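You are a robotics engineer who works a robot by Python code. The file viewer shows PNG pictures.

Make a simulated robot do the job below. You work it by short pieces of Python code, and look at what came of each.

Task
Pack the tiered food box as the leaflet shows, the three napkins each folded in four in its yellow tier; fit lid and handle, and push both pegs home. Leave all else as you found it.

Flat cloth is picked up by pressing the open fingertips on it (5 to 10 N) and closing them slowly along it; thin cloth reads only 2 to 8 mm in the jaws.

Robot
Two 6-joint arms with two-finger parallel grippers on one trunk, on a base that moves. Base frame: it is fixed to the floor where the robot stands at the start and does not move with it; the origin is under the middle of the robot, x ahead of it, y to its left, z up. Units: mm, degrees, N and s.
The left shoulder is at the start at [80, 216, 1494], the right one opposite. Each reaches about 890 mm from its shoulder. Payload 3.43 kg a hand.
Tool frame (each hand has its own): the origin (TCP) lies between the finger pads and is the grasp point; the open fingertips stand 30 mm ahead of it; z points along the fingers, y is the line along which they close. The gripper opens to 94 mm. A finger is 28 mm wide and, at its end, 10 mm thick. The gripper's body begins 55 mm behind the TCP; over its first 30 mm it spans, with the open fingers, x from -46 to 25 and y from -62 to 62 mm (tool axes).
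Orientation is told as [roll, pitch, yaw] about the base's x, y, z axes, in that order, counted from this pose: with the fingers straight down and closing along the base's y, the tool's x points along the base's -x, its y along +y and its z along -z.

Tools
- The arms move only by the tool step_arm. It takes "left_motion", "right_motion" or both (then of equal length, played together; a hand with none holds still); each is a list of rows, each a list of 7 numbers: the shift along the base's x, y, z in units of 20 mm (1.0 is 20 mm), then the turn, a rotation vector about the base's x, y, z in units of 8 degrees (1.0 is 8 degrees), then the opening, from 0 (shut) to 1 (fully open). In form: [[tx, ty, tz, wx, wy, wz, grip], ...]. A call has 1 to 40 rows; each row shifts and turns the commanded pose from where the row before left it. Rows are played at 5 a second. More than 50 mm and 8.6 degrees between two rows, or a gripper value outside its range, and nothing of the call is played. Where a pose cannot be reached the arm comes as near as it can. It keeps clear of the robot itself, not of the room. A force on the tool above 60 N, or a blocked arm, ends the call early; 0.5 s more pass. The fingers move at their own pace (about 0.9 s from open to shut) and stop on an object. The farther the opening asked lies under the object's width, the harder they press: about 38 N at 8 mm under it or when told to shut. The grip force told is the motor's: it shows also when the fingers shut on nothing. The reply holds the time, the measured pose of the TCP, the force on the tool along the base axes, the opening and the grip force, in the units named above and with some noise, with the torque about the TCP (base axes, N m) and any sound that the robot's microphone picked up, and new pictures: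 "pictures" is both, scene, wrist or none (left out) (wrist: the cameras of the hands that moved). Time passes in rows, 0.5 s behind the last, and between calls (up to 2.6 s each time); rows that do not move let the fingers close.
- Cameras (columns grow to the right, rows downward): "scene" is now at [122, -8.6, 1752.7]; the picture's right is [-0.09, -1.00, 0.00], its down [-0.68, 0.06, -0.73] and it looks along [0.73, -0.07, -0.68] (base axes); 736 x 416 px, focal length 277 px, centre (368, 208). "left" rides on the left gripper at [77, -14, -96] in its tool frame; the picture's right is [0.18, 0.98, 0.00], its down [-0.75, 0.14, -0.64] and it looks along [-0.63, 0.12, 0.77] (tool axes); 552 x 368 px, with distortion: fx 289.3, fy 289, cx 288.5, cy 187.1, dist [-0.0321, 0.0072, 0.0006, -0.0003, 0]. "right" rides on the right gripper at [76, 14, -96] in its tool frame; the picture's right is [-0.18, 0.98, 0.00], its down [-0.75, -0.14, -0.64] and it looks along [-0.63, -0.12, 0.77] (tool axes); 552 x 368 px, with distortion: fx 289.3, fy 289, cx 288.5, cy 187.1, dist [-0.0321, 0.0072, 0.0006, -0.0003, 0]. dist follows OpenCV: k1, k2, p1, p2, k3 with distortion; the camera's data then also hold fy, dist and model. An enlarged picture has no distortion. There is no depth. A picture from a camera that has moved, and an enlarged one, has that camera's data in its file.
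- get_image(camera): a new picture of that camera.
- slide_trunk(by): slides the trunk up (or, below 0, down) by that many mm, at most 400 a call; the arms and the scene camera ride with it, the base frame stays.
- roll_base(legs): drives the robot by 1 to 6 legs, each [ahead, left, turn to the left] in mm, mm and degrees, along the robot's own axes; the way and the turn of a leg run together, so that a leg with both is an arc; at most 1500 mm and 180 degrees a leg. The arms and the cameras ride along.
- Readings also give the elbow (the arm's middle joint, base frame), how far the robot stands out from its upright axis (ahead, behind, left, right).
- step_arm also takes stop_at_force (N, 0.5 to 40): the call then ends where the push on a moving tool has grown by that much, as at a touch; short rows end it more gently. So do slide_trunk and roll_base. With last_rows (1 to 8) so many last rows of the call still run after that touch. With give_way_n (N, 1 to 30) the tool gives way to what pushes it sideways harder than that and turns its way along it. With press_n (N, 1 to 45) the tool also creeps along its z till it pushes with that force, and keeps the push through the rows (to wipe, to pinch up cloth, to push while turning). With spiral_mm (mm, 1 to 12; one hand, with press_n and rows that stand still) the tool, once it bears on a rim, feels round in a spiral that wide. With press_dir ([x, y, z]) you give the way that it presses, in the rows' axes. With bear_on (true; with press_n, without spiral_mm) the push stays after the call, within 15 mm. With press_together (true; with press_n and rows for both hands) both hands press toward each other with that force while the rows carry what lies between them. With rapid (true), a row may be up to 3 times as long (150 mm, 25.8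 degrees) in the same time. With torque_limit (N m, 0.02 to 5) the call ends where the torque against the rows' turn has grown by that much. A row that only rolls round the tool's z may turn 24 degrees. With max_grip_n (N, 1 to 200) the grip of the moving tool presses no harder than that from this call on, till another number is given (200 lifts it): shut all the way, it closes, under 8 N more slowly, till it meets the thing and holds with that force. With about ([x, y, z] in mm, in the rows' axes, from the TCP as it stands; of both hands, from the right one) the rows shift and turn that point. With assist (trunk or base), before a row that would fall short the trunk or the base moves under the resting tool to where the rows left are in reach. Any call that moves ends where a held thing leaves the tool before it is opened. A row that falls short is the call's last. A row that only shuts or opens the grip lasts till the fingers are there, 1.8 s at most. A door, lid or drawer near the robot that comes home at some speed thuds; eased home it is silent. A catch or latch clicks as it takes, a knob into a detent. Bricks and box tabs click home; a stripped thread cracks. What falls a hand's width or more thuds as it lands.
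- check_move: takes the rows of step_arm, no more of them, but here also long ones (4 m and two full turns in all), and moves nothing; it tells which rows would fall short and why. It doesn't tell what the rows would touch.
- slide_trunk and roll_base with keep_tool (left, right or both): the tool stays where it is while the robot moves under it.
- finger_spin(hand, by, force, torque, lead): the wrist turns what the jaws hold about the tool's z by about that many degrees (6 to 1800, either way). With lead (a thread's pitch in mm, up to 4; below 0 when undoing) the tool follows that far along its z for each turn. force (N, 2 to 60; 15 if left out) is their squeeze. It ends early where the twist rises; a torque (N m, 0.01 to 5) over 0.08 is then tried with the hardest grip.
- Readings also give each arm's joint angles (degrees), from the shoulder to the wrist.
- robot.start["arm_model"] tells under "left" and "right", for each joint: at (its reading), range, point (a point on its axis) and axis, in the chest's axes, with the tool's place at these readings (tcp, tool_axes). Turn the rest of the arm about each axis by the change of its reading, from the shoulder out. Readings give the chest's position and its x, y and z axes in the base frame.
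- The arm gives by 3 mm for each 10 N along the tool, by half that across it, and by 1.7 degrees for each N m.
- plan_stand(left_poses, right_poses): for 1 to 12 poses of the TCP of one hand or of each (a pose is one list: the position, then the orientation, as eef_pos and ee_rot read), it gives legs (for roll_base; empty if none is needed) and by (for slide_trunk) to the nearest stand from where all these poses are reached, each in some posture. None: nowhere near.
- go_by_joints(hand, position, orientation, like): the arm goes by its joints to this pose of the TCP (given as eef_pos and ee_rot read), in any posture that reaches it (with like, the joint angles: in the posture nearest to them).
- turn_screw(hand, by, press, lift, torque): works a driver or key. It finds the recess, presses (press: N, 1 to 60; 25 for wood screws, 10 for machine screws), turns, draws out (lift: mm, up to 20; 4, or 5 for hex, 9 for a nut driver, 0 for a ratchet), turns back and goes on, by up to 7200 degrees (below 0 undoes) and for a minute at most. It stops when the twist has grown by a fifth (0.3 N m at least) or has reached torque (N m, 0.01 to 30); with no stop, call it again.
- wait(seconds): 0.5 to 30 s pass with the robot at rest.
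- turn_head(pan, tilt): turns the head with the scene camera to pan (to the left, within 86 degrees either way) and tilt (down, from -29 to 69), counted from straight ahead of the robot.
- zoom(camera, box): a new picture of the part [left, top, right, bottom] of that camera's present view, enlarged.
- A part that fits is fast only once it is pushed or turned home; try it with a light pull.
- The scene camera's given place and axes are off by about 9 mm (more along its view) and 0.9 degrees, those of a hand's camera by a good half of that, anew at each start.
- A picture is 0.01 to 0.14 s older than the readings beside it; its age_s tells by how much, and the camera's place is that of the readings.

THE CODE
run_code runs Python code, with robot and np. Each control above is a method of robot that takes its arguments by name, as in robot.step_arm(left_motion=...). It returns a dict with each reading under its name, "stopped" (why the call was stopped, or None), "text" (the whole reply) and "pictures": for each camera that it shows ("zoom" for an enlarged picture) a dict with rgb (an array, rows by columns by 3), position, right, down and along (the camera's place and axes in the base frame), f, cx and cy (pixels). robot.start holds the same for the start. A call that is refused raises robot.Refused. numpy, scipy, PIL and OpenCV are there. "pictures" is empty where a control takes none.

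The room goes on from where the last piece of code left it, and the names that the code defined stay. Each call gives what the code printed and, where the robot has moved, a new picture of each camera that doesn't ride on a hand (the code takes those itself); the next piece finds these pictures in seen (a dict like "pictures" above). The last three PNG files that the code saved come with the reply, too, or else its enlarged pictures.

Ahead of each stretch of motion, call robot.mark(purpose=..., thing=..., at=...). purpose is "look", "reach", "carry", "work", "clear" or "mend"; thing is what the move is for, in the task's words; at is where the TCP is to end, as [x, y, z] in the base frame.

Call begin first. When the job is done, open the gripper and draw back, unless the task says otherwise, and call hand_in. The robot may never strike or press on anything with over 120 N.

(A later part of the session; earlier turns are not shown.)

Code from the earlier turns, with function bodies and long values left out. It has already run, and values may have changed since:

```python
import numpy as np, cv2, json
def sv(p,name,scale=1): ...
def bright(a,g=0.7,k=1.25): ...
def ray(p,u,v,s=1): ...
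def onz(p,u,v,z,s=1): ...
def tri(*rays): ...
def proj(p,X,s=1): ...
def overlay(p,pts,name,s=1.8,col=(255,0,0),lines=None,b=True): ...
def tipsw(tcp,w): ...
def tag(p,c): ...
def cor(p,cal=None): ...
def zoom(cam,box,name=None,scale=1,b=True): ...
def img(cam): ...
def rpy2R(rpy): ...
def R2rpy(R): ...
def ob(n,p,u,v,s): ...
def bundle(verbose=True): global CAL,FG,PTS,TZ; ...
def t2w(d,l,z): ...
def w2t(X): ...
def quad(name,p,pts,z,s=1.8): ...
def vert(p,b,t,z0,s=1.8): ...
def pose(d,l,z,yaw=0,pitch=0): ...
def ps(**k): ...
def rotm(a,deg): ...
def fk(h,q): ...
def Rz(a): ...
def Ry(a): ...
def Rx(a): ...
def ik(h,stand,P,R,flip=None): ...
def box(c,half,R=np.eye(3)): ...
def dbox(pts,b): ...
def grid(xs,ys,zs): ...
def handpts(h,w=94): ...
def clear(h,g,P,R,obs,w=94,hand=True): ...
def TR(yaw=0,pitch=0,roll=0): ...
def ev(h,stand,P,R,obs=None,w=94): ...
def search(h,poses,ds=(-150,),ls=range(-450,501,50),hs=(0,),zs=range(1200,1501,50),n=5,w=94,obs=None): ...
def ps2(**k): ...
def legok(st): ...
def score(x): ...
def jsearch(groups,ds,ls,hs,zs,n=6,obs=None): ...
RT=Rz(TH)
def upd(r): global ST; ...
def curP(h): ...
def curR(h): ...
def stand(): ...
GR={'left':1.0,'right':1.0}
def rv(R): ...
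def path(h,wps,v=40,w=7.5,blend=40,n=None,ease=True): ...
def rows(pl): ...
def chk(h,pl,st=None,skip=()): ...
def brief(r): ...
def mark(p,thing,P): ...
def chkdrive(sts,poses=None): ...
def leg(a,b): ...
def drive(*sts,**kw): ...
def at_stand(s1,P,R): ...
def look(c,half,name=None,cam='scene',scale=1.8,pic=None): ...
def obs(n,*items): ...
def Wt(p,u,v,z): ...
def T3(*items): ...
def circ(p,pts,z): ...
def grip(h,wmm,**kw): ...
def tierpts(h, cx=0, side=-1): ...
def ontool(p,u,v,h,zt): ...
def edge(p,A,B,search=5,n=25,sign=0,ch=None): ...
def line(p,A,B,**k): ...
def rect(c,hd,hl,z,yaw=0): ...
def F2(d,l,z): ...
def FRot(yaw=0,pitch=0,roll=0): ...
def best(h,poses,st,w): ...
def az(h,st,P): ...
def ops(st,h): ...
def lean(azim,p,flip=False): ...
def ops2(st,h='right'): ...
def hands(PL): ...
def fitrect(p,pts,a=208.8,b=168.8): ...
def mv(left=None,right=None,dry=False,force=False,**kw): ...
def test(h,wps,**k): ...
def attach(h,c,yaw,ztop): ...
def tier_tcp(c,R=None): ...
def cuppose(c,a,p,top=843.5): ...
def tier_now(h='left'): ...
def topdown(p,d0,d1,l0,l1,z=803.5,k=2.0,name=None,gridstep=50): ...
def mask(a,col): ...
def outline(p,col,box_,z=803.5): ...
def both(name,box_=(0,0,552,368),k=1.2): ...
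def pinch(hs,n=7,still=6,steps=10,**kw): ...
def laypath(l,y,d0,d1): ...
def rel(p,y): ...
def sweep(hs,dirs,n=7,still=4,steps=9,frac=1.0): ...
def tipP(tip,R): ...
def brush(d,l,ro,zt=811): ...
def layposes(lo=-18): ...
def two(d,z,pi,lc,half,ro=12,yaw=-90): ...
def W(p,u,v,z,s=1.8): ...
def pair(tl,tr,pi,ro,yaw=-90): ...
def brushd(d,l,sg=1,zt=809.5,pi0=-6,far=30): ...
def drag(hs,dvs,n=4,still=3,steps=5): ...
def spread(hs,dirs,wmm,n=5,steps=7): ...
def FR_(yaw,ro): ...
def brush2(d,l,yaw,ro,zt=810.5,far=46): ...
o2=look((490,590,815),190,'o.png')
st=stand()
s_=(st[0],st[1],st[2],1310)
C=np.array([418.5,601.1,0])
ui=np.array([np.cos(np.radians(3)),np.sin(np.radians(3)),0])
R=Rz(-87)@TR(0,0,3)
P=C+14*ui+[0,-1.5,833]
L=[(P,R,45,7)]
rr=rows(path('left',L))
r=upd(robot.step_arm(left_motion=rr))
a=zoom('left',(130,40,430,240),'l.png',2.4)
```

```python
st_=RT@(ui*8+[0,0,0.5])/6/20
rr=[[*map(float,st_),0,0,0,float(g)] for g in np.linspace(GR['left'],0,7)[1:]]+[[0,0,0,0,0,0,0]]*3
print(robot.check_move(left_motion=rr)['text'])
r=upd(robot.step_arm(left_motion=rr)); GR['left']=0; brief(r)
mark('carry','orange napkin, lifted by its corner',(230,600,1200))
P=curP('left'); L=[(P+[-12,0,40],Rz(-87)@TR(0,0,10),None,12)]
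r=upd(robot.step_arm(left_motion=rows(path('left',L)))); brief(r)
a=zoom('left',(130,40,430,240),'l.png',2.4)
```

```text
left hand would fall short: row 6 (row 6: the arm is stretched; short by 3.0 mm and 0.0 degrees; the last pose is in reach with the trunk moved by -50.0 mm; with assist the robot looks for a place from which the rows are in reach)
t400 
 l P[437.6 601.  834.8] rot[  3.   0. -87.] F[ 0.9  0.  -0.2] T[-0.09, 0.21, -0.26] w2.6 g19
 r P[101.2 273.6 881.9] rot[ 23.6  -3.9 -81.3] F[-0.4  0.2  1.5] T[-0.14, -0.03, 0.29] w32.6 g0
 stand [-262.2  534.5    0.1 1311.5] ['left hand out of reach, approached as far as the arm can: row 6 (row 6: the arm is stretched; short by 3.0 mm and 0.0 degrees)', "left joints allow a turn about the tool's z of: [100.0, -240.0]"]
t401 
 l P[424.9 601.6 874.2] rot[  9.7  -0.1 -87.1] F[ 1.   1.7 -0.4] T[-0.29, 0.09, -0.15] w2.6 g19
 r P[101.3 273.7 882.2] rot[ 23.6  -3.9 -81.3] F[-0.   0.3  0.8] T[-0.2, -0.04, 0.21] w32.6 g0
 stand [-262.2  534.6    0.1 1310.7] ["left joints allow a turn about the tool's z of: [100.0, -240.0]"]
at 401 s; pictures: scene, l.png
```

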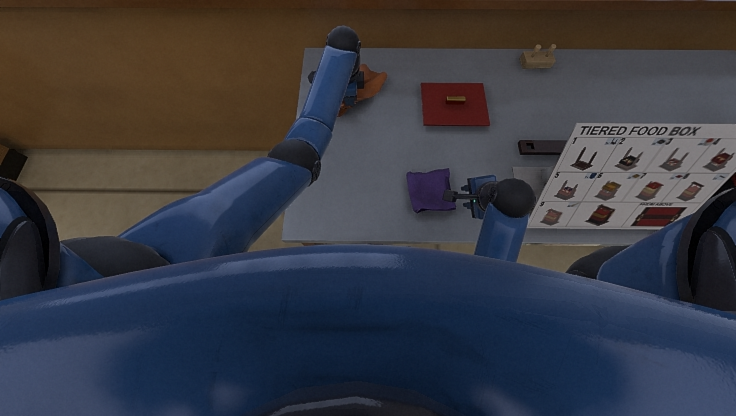

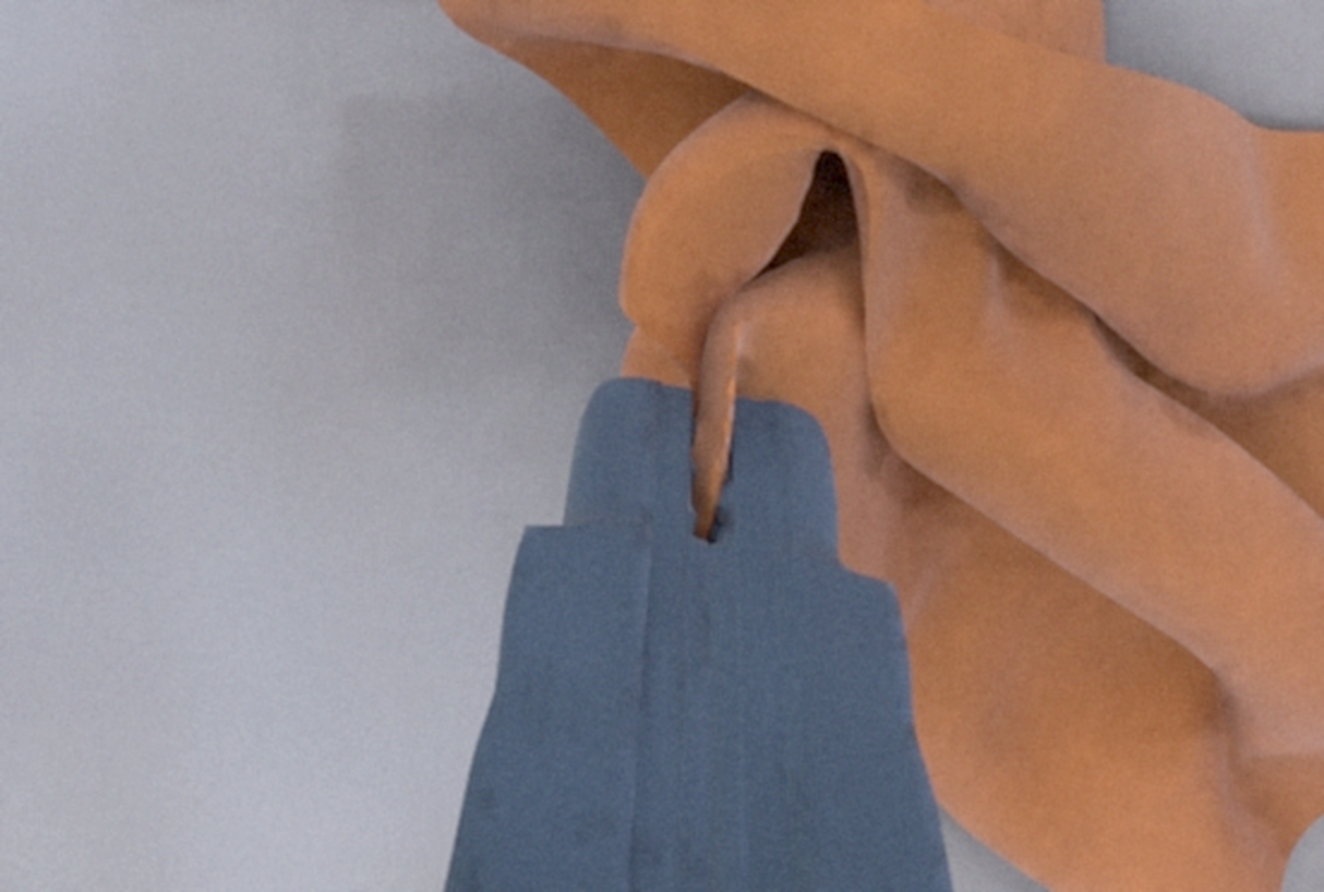

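```python
r=upd(robot.slide_trunk(by=185)); brief(r)
for d,pi in [(230,40),(230,50),(260,35),(280,30)]: print(d,pi,ev('left',stand(),tipP((d,610,1185),TR(-90,pi)),TR(-90,pi),w=5))
R=TR(-90,40); mv(left=[(tipP((350,605,1150),TR(-90,26)),TR(-90,26),None),(tipP((250,610,1185),R),R,None)],v=20,w=5)
a=zoom('left',(0,0,552,368),'l.png',2.4); s=look((260,600,1000),250,'s.png')
```

```text
t404 
 l P[ 424.9  601.2 1058.7] rot[  9.6  -0.1 -87.1] F[-1.1 -0.4 -0.6] T[0.05, -0.07, -0.19] w2.6 g19
 r P[ 101.4  274.  1066.4] rot[ 23.6  -3.9 -81.3] F[-1.2  0.2  0.3] T[-0.21, -0.15, 0.01] w32.6 g0
 stand [-261.9  534.5    0.1 1495.2] 
230 40 {'q': [-28.0, 6.0, 0.0, 136.0, -18.0, -105.0, -72.0], 'm': 10, 'c': 283, 'k': 'table', 'D': 324}
230 50 {'q': [-31.0, -2.0, 0.0, 138.0, -23.0, -91.0, -69.0], 'm': 9, 'c': 286, 'k': 'table', 'D': 315}
260 35 {'q': [-25.0, 12.0, 0.0, 130.0, -15.0, -109.0, -74.0], 'm': 6, 'c': 286, 'k': 'table', 'D': 358}
280 30 {'q': [-22.0, 18.0, 0.0, 124.0, -12.0, -113.0, -75.0], 'm': 2, 'c': 296, 'k': 'table', 'D': 388}
left rows 15 clear (253, 'table', 0) margin 9 D 637 qend [-27.0, 8.0, 0.0, 133.0, -17.0, -104.0, -73.0]
t408 
 l P[ 231.4  609.7 1209.1] rot[ 40.2   0.  -89.7] F[0.5 0.8 0.7] T[-0.04, 0.12, -0.21] w2.6 g19
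 r P[ 100.8  274.  1067.6] rot[ 23.6  -3.9 -81.3] F[-1.4 -0.1  0.5] T[-0.29, -0.11, -0.03] w32.6 g0
 stand [-262.4  534.5    0.1 1495.3] ["left joints allow a turn about the tool's z of: [100.0, -240.0]"]
at 410 s; pictures: scene, l.png, s.png
```

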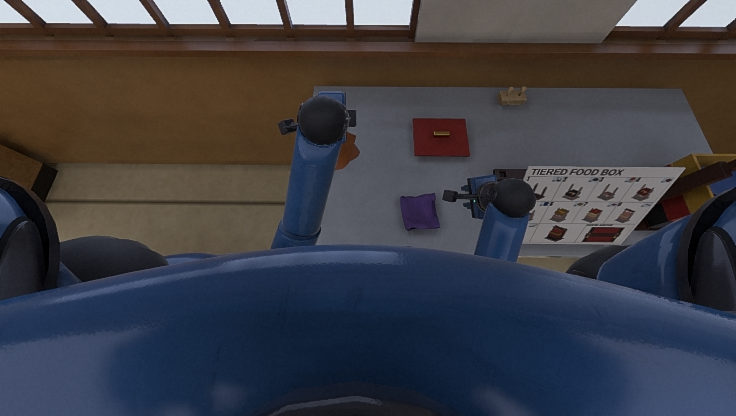

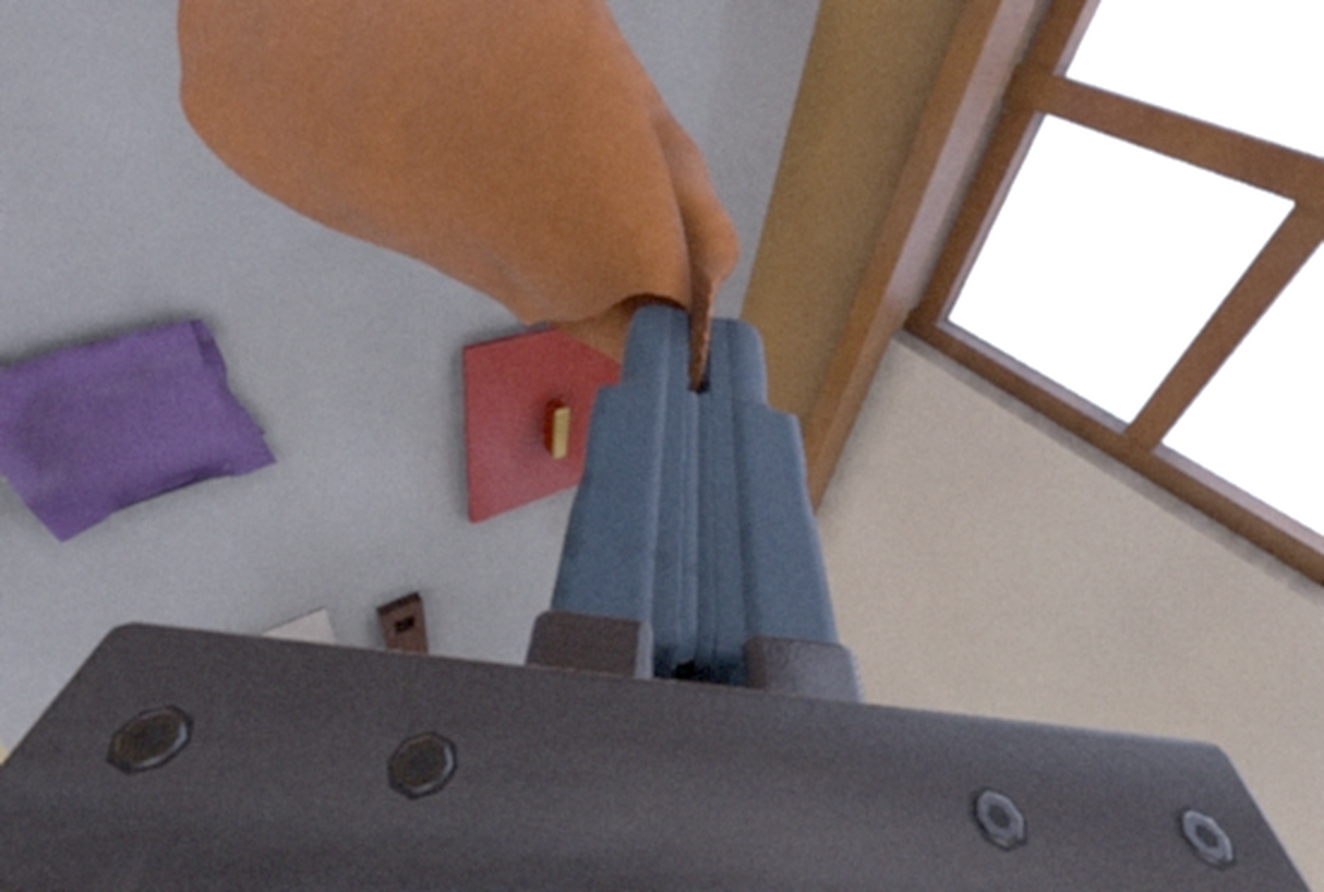

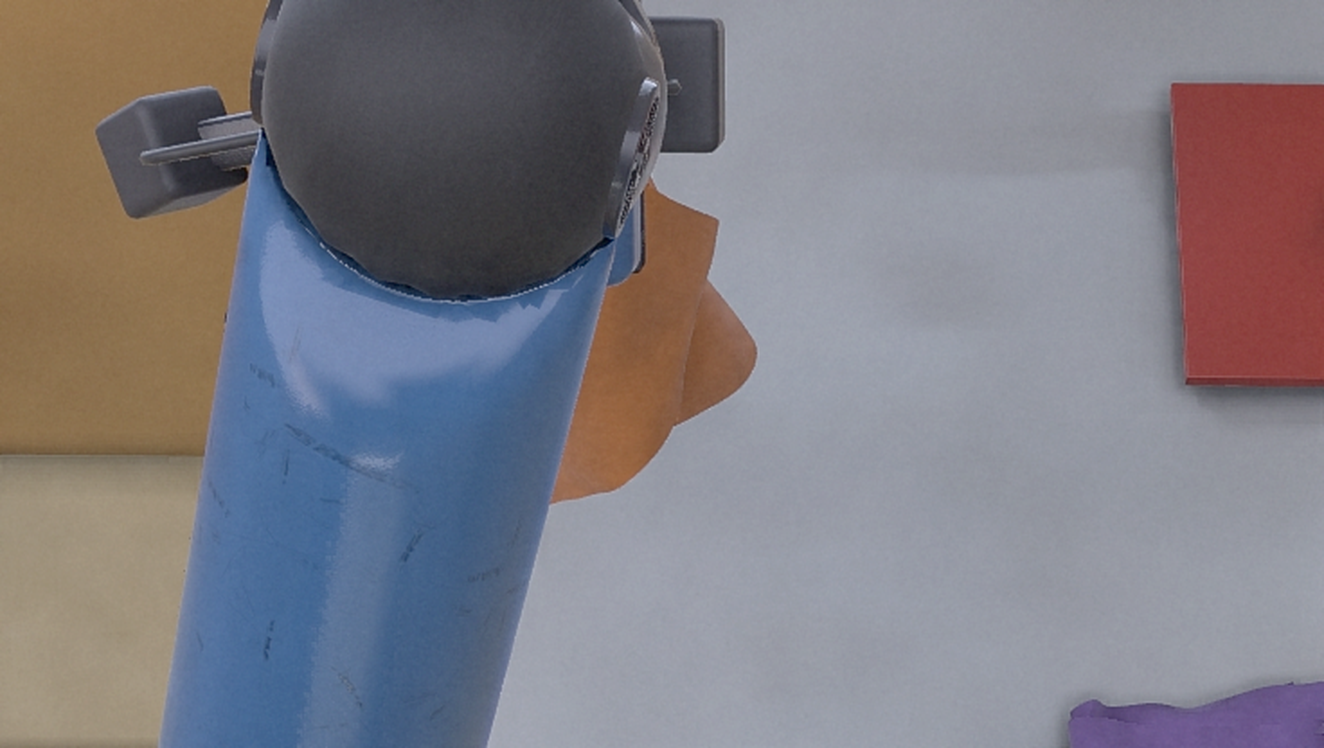

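```python
def side(azim,down=0,spin=0):
    "fingers point along azimuth, 'down' deg below level; camera on top; spin about the fingers"
    z=np.array([np.cos(np.radians(down))*np.cos(np.radians(azim)),np.cos(np.radians(down))*np.sin(np.radians(azim)),-np.sin(np.radians(down))])
    x=np.array([0,0,1.])-z*z[2]; x/=np.linalg.norm(x); y=np.cross(z,x)
    return np.stack([x,y,z],1)@Rz(spin)
mark('reach','orange napkin, second corner',(260,530,950))
R=side(65,12); 
PL=mv(left=[(None,None,None)],right=[((190,420,1010),R,44)],dry=True,w=8); print(hands(PL))
mv(right=[((190,420,1010),R,44)],w=8,quiet=True)
b=zoom('right',(0,0,552,368),'r.png',2.4)
```

```text
left rows 12 clear (282, 'table', 0) margin 11 D 341 qend [-27.0, 8.0, 0.0, 133.0, -17.0, -104.0, -73.0]
right rows 12 clear (102, 'leaf', 11) margin 9 D 534 qend [16.0, -8.0, 0.0, 90.0, 79.0, -79.0, 84.0]
every row is in reach
(199, 5)
t413 
 l P[ 231.5  609.9 1209.2] rot[ 40.2   0.  -89.7] F[1.1 0.7 0.3] T[-0.05, 0.16, -0.18] w2.6 g19
 r P[ 190.   419.1 1009.9] rot[  -0.3   77.7 -115.4] F[-2.3 -0.  -1.5] T[-0.07, -0.21, -0.19] w42.5 g0
 stand [-262.3  534.6    0.1 1495.3] ["right joints allow a turn about the tool's z of: [80.0, -250.0]"]
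at 413 s; pictures: scene, r.png
```

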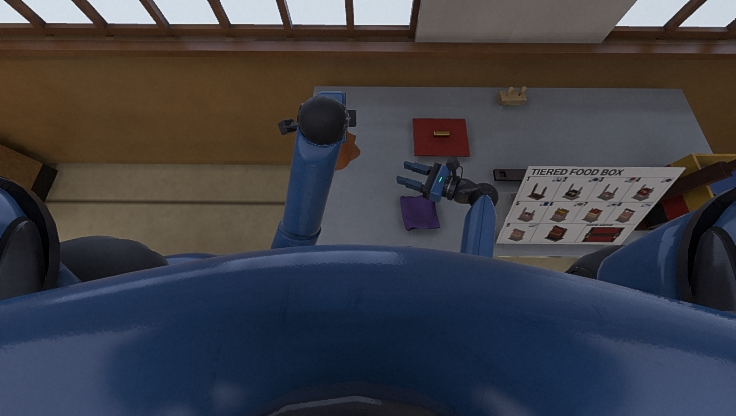

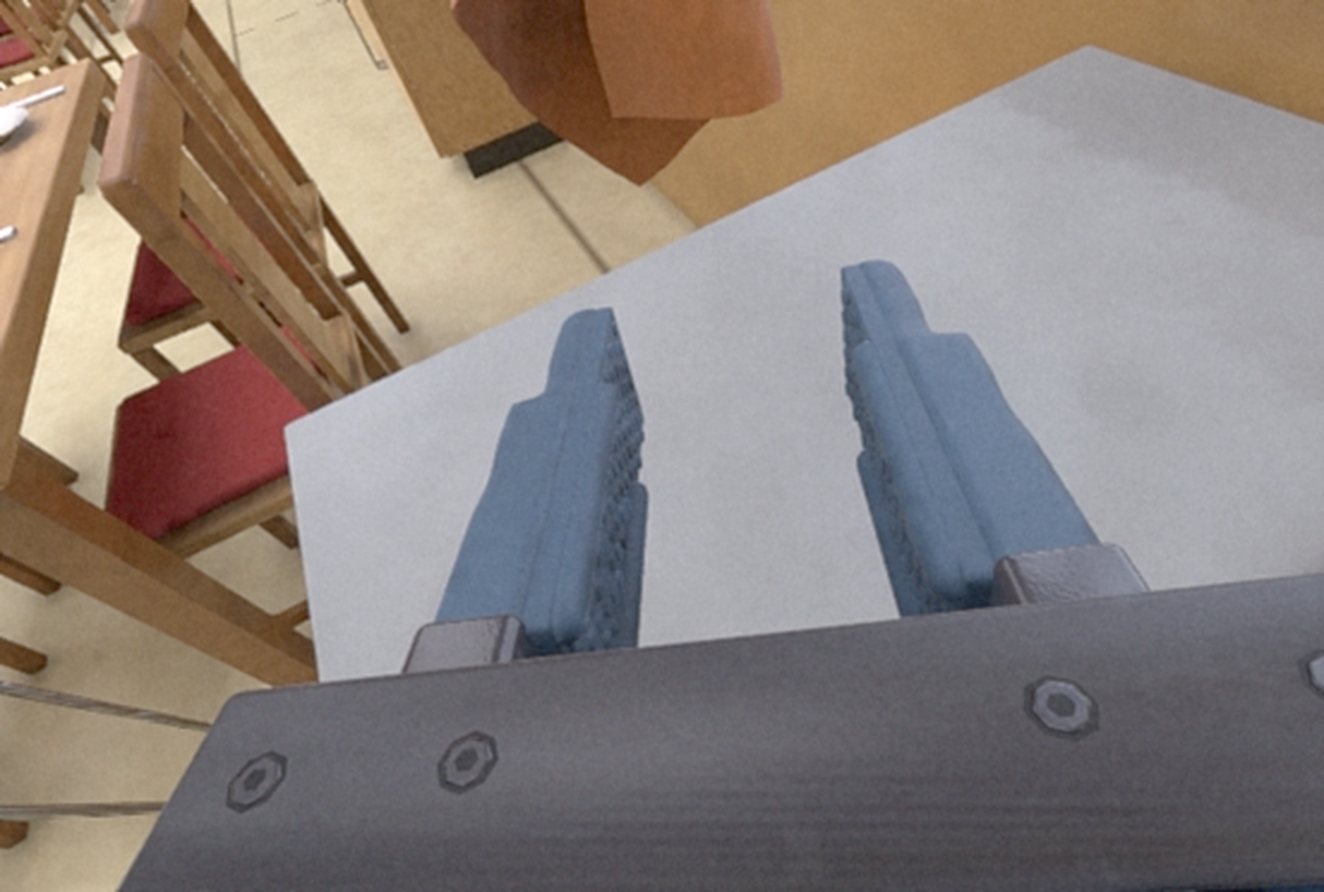

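```python
b1=zoom('right',(175,0,345,113),'r.png',2.4); s1=look((270,570,980),110,'s.png')
for u in [(719,219),(755,355),(620,488)]:
    for v in [(612,117),(641,185),(780,95),(452,15)]:
        X,e=T3((s,*u),(b,*v)); 
        if e[0]<8: print(u,v,X,e)
```

```text
(755, 355) (780, 95) [282.6 565.6 983.9] [2.9, 2.9]
(620, 488) (612, 117) [232.9 616.8 974.5] [6.4, 6.4]
(620, 488) (641, 185) [243.3 620.2 943.6] [0.9, 0.9]
(620, 488) (452, 15) [ 195.   610.5 1029.9] [0.7, 0.7]
at 413 s; pictures: r.png, s.png
```

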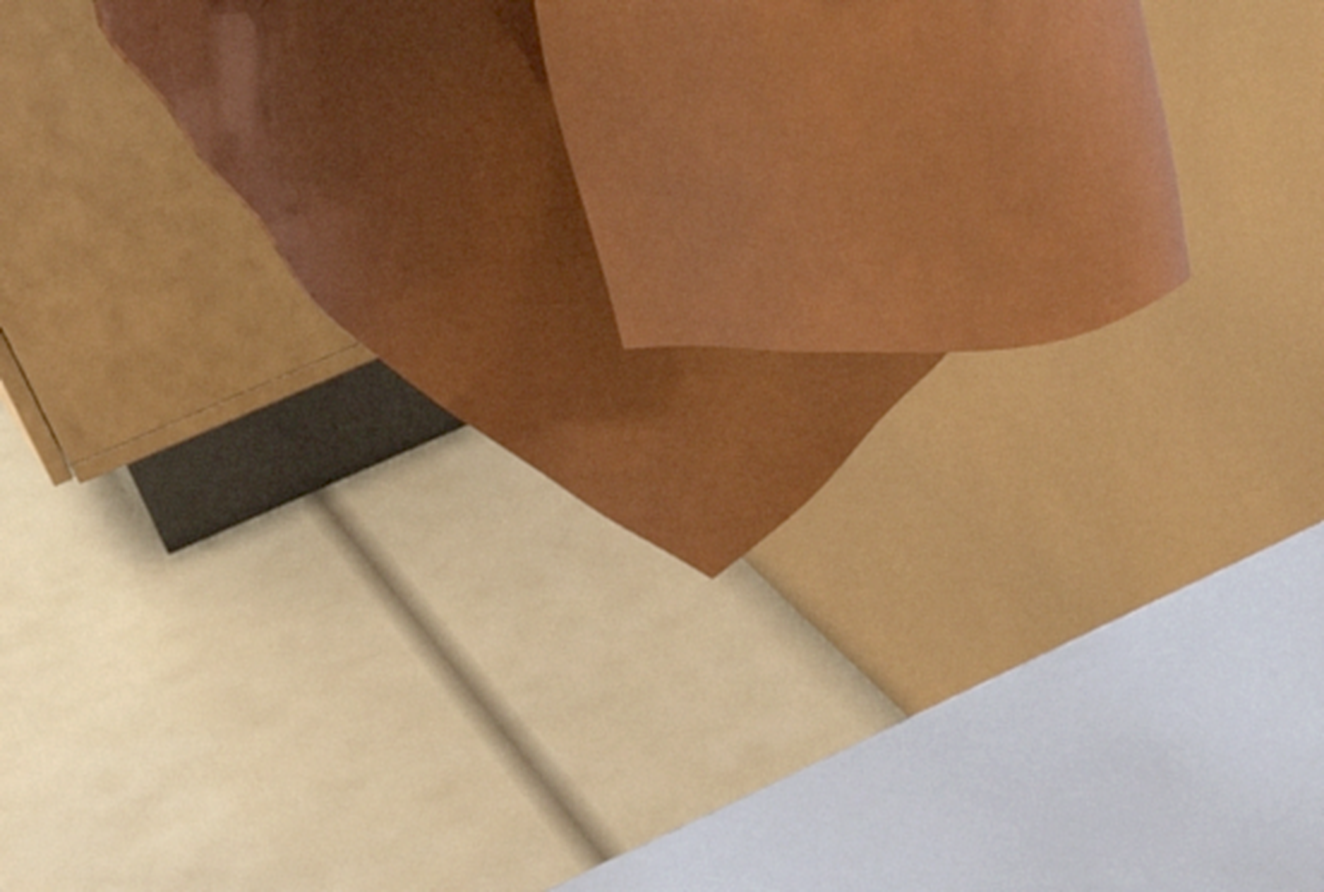

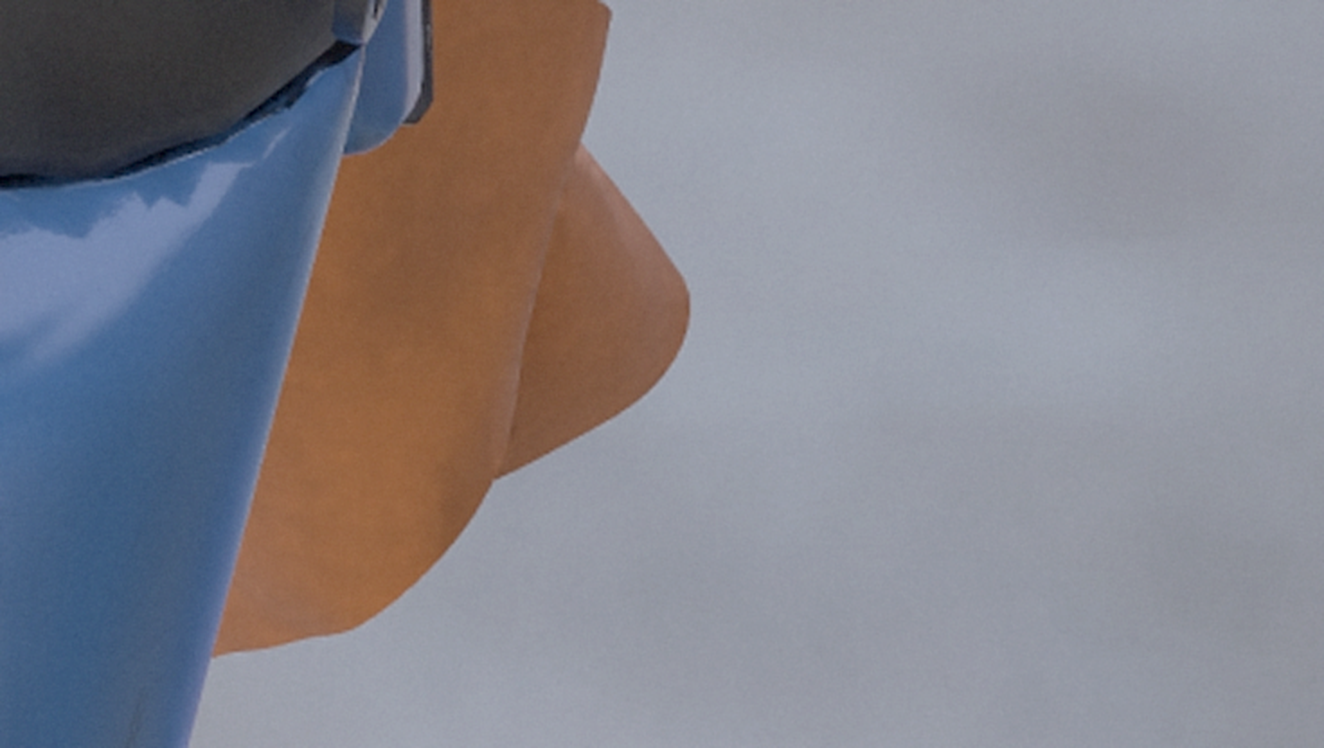

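```python
a1=zoom('left',(130,60,330,193),'l.png',2.4); s2=look((270,570,1080),90,'s.png')
for v in [(530,322),(525,320),(182,100),(620,362)]: print(v,T3((s,719,219),(a,*v)),T3((s,620,488),(a,*v)))
```

```text
(530, 322) (array([ 261.9,  574.2, 1101.4]), [2.4, 2.4]) (array([ 193.6,  604.6, 1131. ]), [46.1, 46.1])
(525, 320) (array([ 261.6,  574.3, 1100.4]), [1.6, 1.6]) (array([ 194.3,  604.3, 1128.8]), [45.6, 45.6])
(182, 100) (array([ 207.2,  606.7, 1131.6]), [43.2, 43.2]) (array([ 199.7,  612.6, 1020.3]), [1.6, 1.6])
(620, 362) (array([ 260.7,  575.2, 1127.4]), [16.5, 16.5]) (array([ 179.4,  611.8, 1170.7]), [54.1, 54.1])
at 413 s; pictures: l.png, s.png
```

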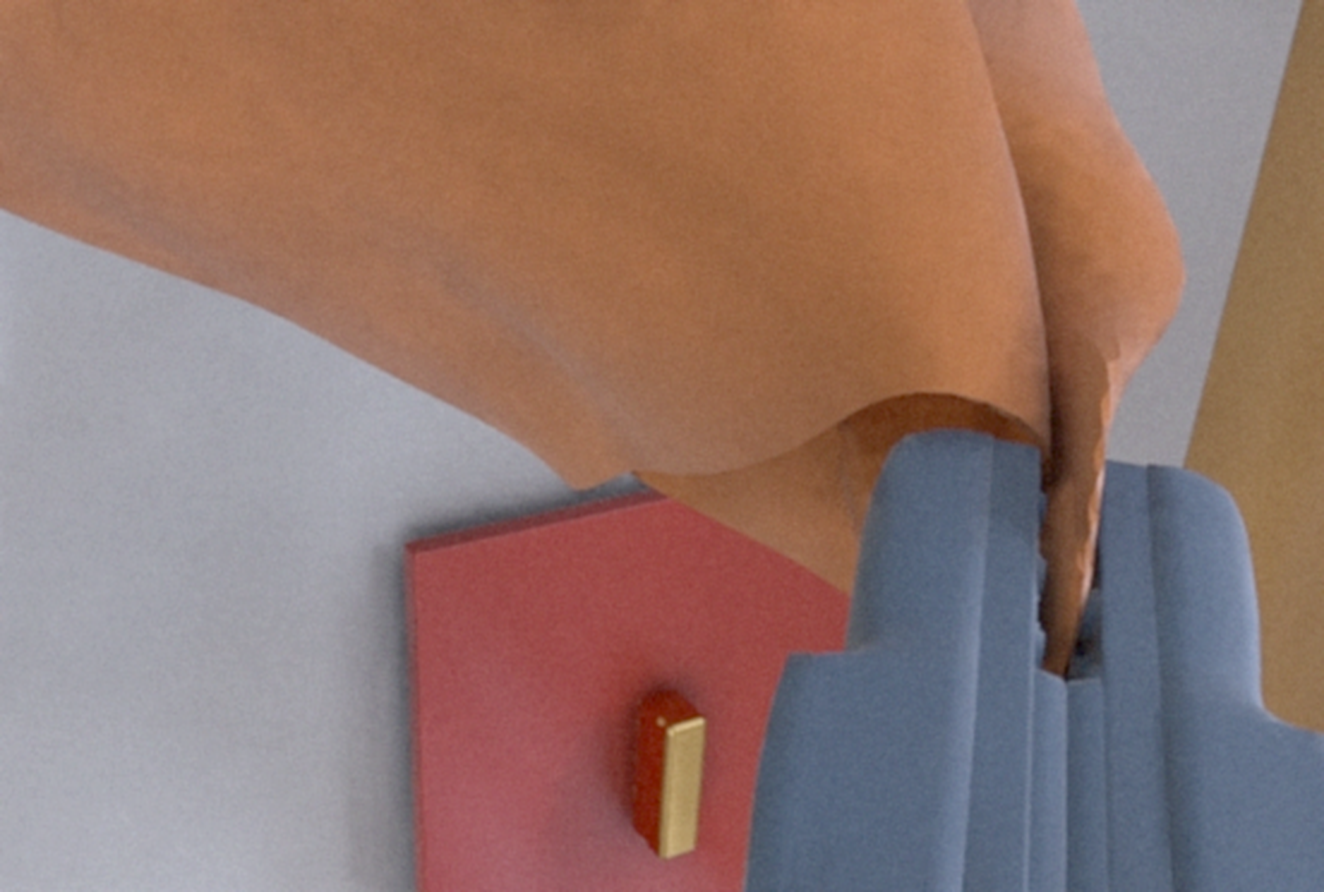

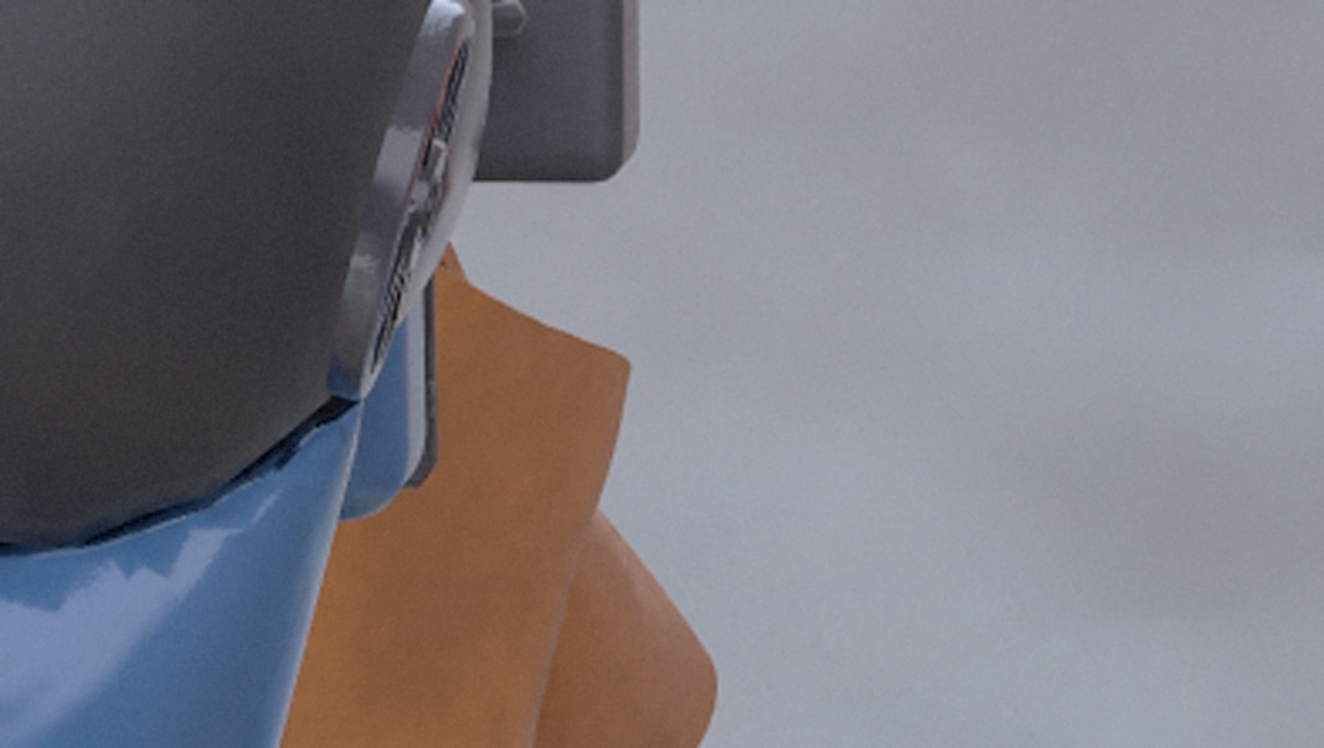

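```python
R=side(85,0)
PL=mv(left=[(None,None,None)],right=[((250,455,1105),R,44)],dry=True,w=8); print(hands(PL))
mv(right=[((250,455,1105),R,44)],w=8,v=25,quiet=True)
b=zoom('right',(0,0,552,368),'r.png',2.4)
```

```text
left rows 5 clear (282, 'table', 0) margin 11 D 341 qend [-27.0, 8.0, 0.0, 133.0, -17.0, -104.0, -73.0]
right rows 5 clear (90, 'leaf', 3) margin 21 D 573 qend [10.0, 11.0, 0.0, 79.0, 90.0, -94.0, 89.0]
every row is in reach
(154, 5)
t415 
 l P[ 231.7  609.9 1209. ] rot[ 40.1   0.  -89.7] F[1.6 0.9 1.1] T[-0.06, 0.3, -0.21] w2.6 g20
 r P[ 249.6  456.4 1104.6] rot[148.2  89.9  53.2] F[-3.   1.2 -1. ] T[-0.1, -0.17, -0.43] w42.5 g0
 stand [-262.   534.6    0.1 1495.3] ["right joints allow a turn about the tool's z of: [80.0, -260.0]"]
at 415 s; pictures: scene, r.png
```

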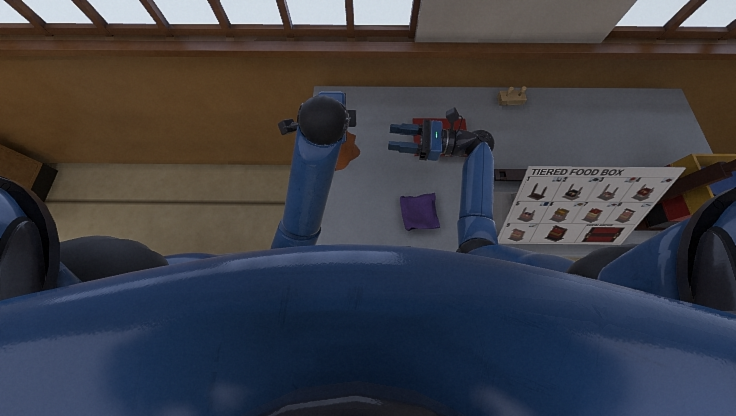

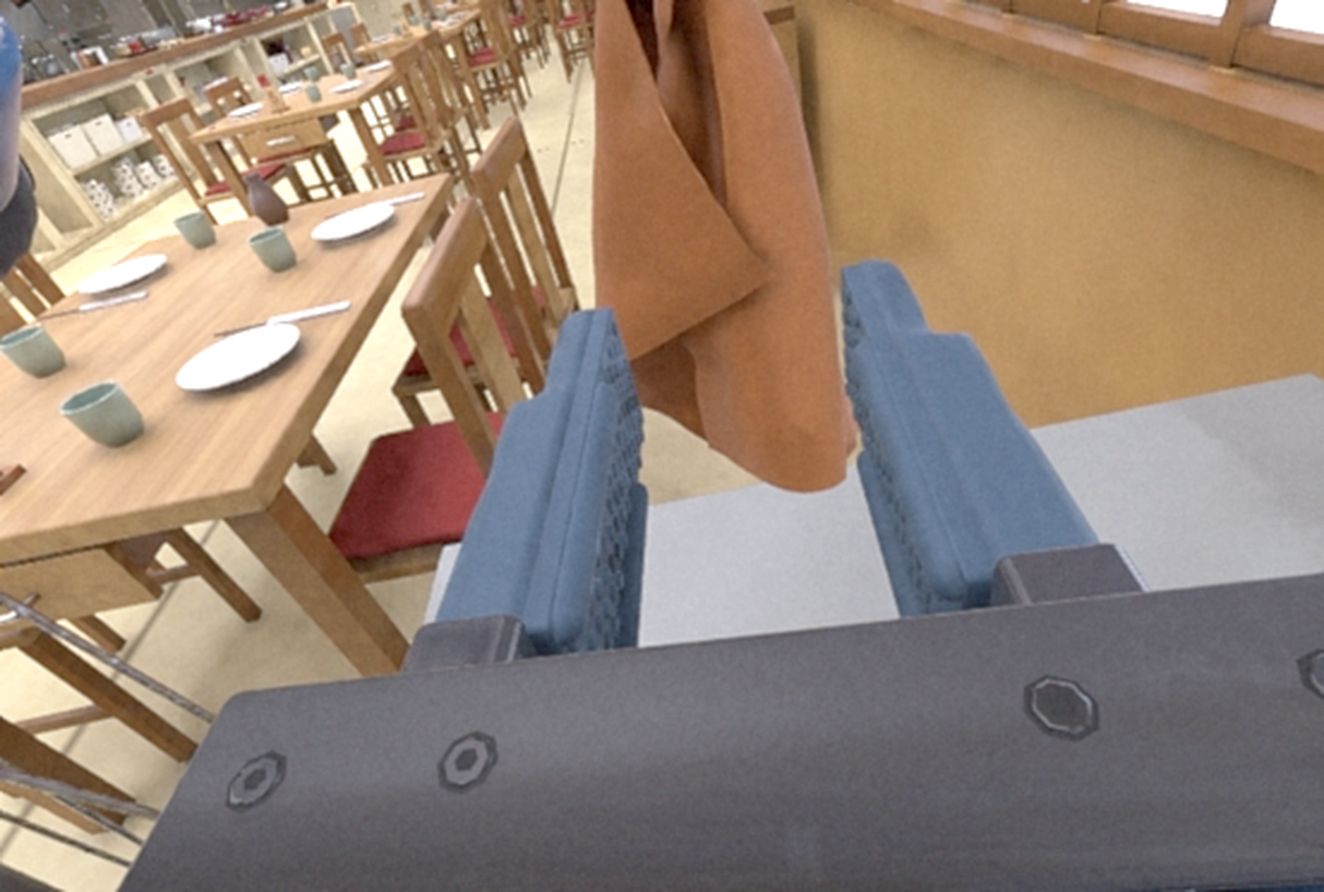

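```python
b1=zoom('right',(210,0,420,140),'r.png',2.4)
print(proj(cor(b),t2w(261.6,574.3,1100),2.4))
print(T3((s,719,219),(b,768,272)))
def epi(p,u,v,q,ts,sc):
    o,d=ray(cor(p),u,v,1.8 if p['cam']=='scene' else 2.4)
    return [(w2t(o+d*t).round(0).tolist(),proj(cor(q),o+d*t,sc)[0].round(0).tolist()) for t in ts]
for x in epi(b,768,272,s,range(200,300,12),1.8): print(x)
for x in epi(b,768,272,a,range(200,300,12),2.4): print(x)
```

```text
[[729.7 213.6]]
(array([ 272.6,  575.5, 1079. ]), [1.7, 1.7])
([268.0, 548.0, 1091.0], [799.0, 216.0])
([269.0, 559.0, 1086.0], [768.0, 221.0])
([271.0, 569.0, 1081.0], [737.0, 226.0])
([272.0, 580.0, 1076.0], [707.0, 232.0])
([273.0, 591.0, 1071.0], [677.0, 237.0])
([274.0, 602.0, 1065.0], [647.0, 242.0])
([276.0, 612.0, 1060.0], [618.0, 246.0])
([277.0, 623.0, 1055.0], [590.0, 251.0])
([278.0, 634.0, 1050.0], [561.0, 256.0])
([268.0, 548.0, 1091.0], [521.0, 369.0])
([269.0, 559.0, 1086.0], [518.0, 335.0])
([271.0, 569.0, 1081.0], [514.0, 299.0])
([272.0, 580.0, 1076.0], [511.0, 263.0])
([273.0, 591.0, 1071.0], [508.0, 225.0])
([274.0, 602.0, 1065.0], [504.0, 186.0])
([276.0, 612.0, 1060.0], [501.0, 146.0])
([277.0, 623.0, 1055.0], [497.0, 105.0])
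([278.0, 634.0, 1050.0], [493.0, 63.0])
at 415 s; pictures: r.png
```

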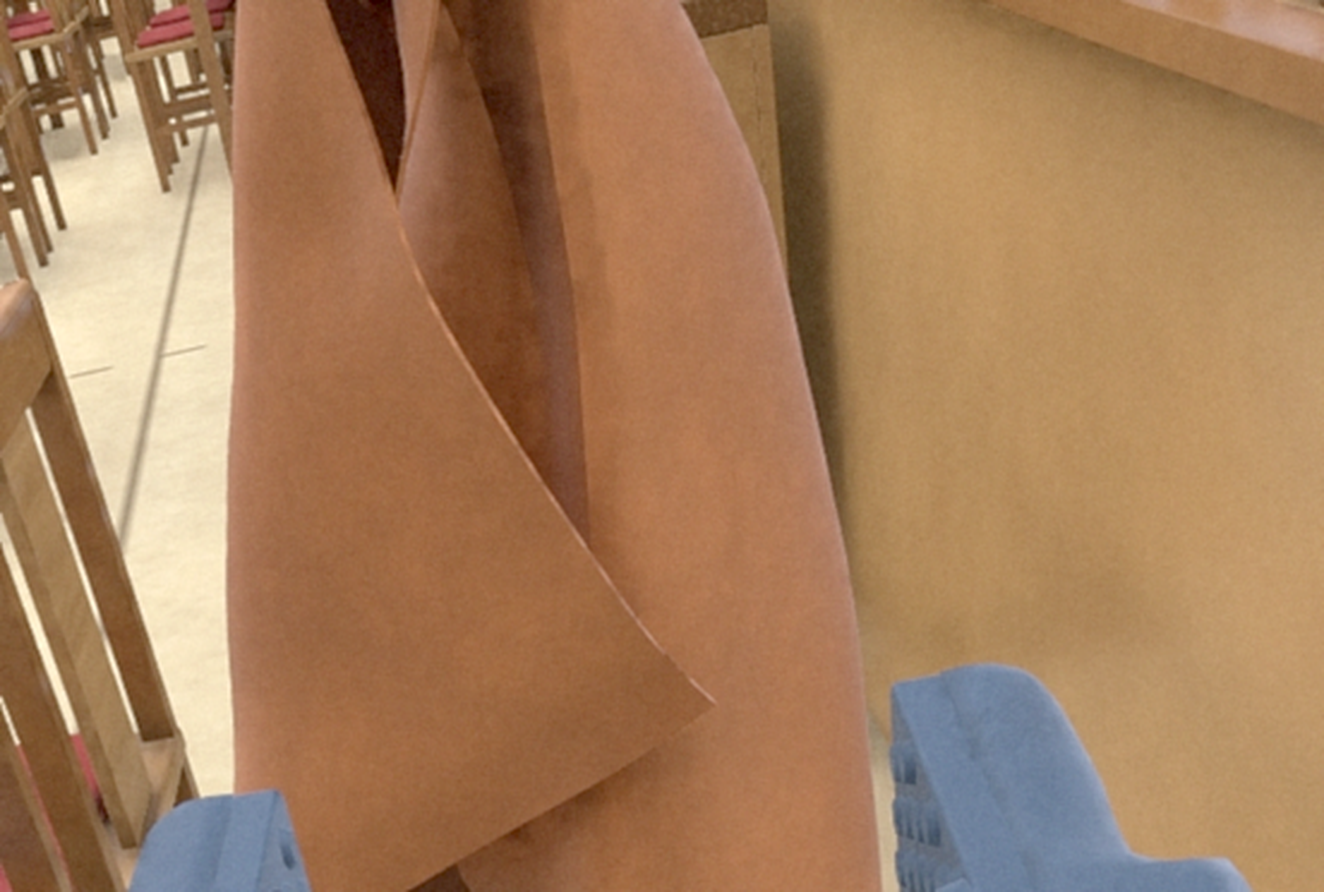

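```python
def curve3(p,pts,q,poly):
    out=[]; poly=np.array(poly,float); dense=np.vstack([np.linspace(poly[i],poly[i+1],30) for i in range(len(poly)-1)])
    for uv in pts:
        r_=[T3((p,*uv),(q,*x)) for x in dense]; X,e=min(r_,key=lambda t:t[1][0]); out.append(X); print(uv,X,e)
    return np.array(out)
up=curve3(b1,[(716,702),(650,635),(590,552),(500,420),(420,280),(397,205)],s2,[(630,364),(600,347),(545,322),(468,283),(438,268)])
lo=curve3(b1,[(716,702),(640,757),(540,815),(440,875)],s2,[(630,364),(620,430),(598,510),(572,570),(550,660),(535,745)])
```

```text
(716, 702) [ 273.7  574.8 1076.8] [0.1, 0.1]
(650, 635) [ 266.7  574.3 1087.2] [0.0, 0.0]
(590, 552) [ 261.2  576.6 1097.7] [0.0, 0.0]
(500, 420) [ 253.7  581.5 1113. ] [0.0, 0.0]
(420, 280) [ 247.8  588.3 1127.6] [0.0, 0.0]
(397, 205) [ 247.   594.6 1134.3] [0.0, 0.0]
(716, 702) [ 273.7  574.8 1076.8] [0.1, 0.1]
(640, 757) [ 263.7  576.9 1070.6] [0.1, 0.1]
(540, 815) [ 249.9  582.8 1062.2] [0.0, 0.0]
(440, 875) [ 235.1  586.4 1054.5] [0.1, 0.1]
at 415 s; pictures: none, as the robot has not moved
```

```python
tipL=curP('left')+curR('left')[:,2]*30; R0=curR('left')
L=[(tipP(tipL,Rz(a_)@R0),Rz(a_)@R0,None) for a_ in(-33,-66,-100)]
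PL=mv(left=L,right=[(None,None,None)],dry=True,w=6); print(hands(PL))
mv(left=L,w=6,quiet=True)
b=zoom('right',(150,0,450,200),'r.png',2.4); s=look((260,590,1060),160,'s.png')
```

```text
left UNREACHABLE at row 14 [ 246.3  627.9 1209. ]
right rows 19 clear (108, 'leaf', 0) margin 21 D 573 qend [9.0, 10.0, 0.0, 79.0, 90.0, -94.0, 89.0]
left hand would fall short: row 15, 16, 17, 18 (row 15: joint 5 at its end (1 is at the shoulder); short by 2.0 mm and 4.0 degrees; no clear posture reaches the last pose from here; it does with the base 0.0 mm ahead and 200.0 to the left; it does with the tool turned by [1.0, -11.0, 10.0] degrees about the base axes; with assist the robot looks for a place from which the rows are in reach)
(153, 0)
left hand would fall short: row 15, 16, 17, 18 (row 15: joint 5 at its end (1 is at the shoulder); short by 2.0 mm and 4.0 degrees; no clear posture reaches the last pose from here; it does with the base 0.0 mm ahead and 200.0 to the left; it does with the tool turned by [1.0, -11.0, 10.0] degrees about the base axes; with assist the robot looks for a place from which the rows are in reach)
Traceback (most recent call last):
  File "code192", line 4, in <module>
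    mv(left=L,w=6,quiet=True)
    ~~^^^^^^^^^^^^^^^^^^^^^^^
  File "code52", line 20, in mv
    if 'every row is in reach' not in t: print(t); raise RuntimeError('not moved')
                                                   ^^^^^^^^^^^^^^^^^^^^^^^^^^^^^^^
RuntimeError: not moved
at 415 s; pictures: scene
```

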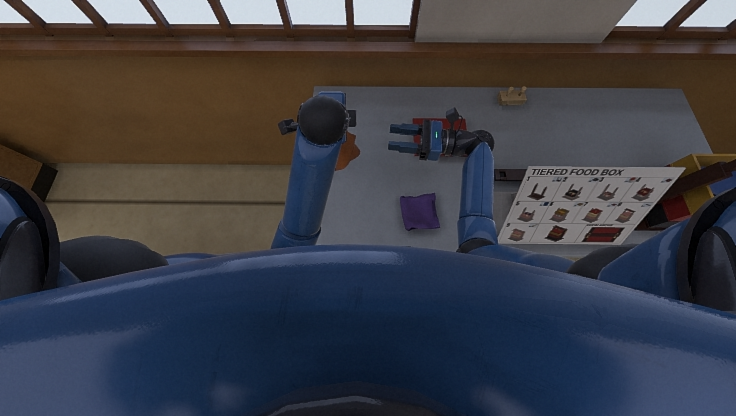

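```python
for dz in (0,-50,-80):
    for a_ in (-80,-90,-100):
        print(dz,a_,ev('left',stand(),tipP(tipL+[0,-10,dz],Rz(a_)@R0),Rz(a_)@R0,w=5))
L=[(tipP(tipL+[0,-10*t,-70*t],Rz(-90*t)@R0),Rz(-90*t)@R0,None) for t in(.33,.66,1)]
Rr_=[((228,440,1025),side(78,0),44)]
PL=mv(left=L,right=Rr_,dry=True,w=6); print(hands(PL))
```

```text
0 -80 None
0 -90 None
0 -100 None
-50 -80 {'q': [-0.0, 15.0, 0.0, 112.0, 43.0, -111.0, -148.0], 'm': 4, 'c': 280, 'k': 'table', 'D': 444}
-50 -90 None
-50 -100 None
-80 -80 {'q': [-0.0, 13.0, 0.0, 109.0, 42.0, -108.0, -151.0], 'm': 7, 'c': 273, 'k': 'table', 'D': 457}
-80 -90 {'q': [0.0, 17.0, 0.0, 103.0, 44.0, -112.0, -159.0], 'm': 3, 'c': 279, 'k': 'table', 'D': 481}
-80 -100 None
left rows 17 clear (273, 'table', 11) margin 1 D 477 qend [0.0, 17.0, 0.0, 104.0, 45.0, -114.0, -158.0]
right rows 17 clear (86, 'leaf', 16) margin 21 D 602 qend [12.0, 6.0, 0.0, 69.0, 90.0, -90.0, 76.0]
every row is in reach
(153, 0)
at 415 s; pictures: scene
```

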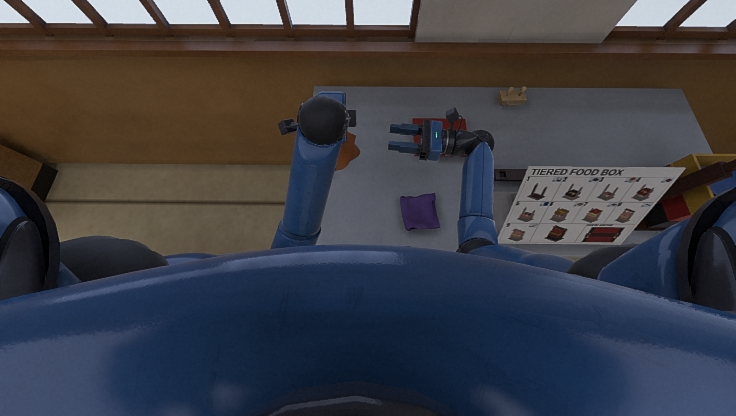

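```python
L=[(tipP(tipL+[0,-10*t,-75*t],Rz(-85*t)@R0),Rz(-85*t)@R0,None) for t in(.33,.66,1)]
Rr_=[((200,462,1012),side(80,0),36)]
mv(left=L,right=Rr_,w=6)
b=zoom('right',(150,0,450,200),'r.png',2.4); s=look((240,580,1010),130,'s.png')
```

```text
left rows 16 clear (272, 'table', 11) margin 4 D 467 qend [-0.0, 15.0, 0.0, 107.0, 43.0, -111.0, -155.0]
right rows 16 clear (101, 'leaf', 6) margin 21 D 597 qend [10.0, 3.0, 0.0, 71.0, 90.0, -90.0, 74.0]
t419 
 l P[ 248.8  620.  1134.3] rot[  40.2    0.  -174.8] F[-1.9  0.3 -2.1] T[-0.24, -0.31, 0.01] w2.2 g20
 r P[ 200.7  461.7 1011.8] rot[171.8  89.6  71.8] F[-2.   2.9  0.9] T[-0.2, 0.07, -0.11] w36.3 g0
 stand [-262.   534.5    0.1 1495.3] ["left joints allow a turn about the tool's z of: [10.0, -320.0]", "right joints allow a turn about the tool's z of: [90.0, -240.0]"]
at 421 s; pictures: scene, r.png, s.png
```

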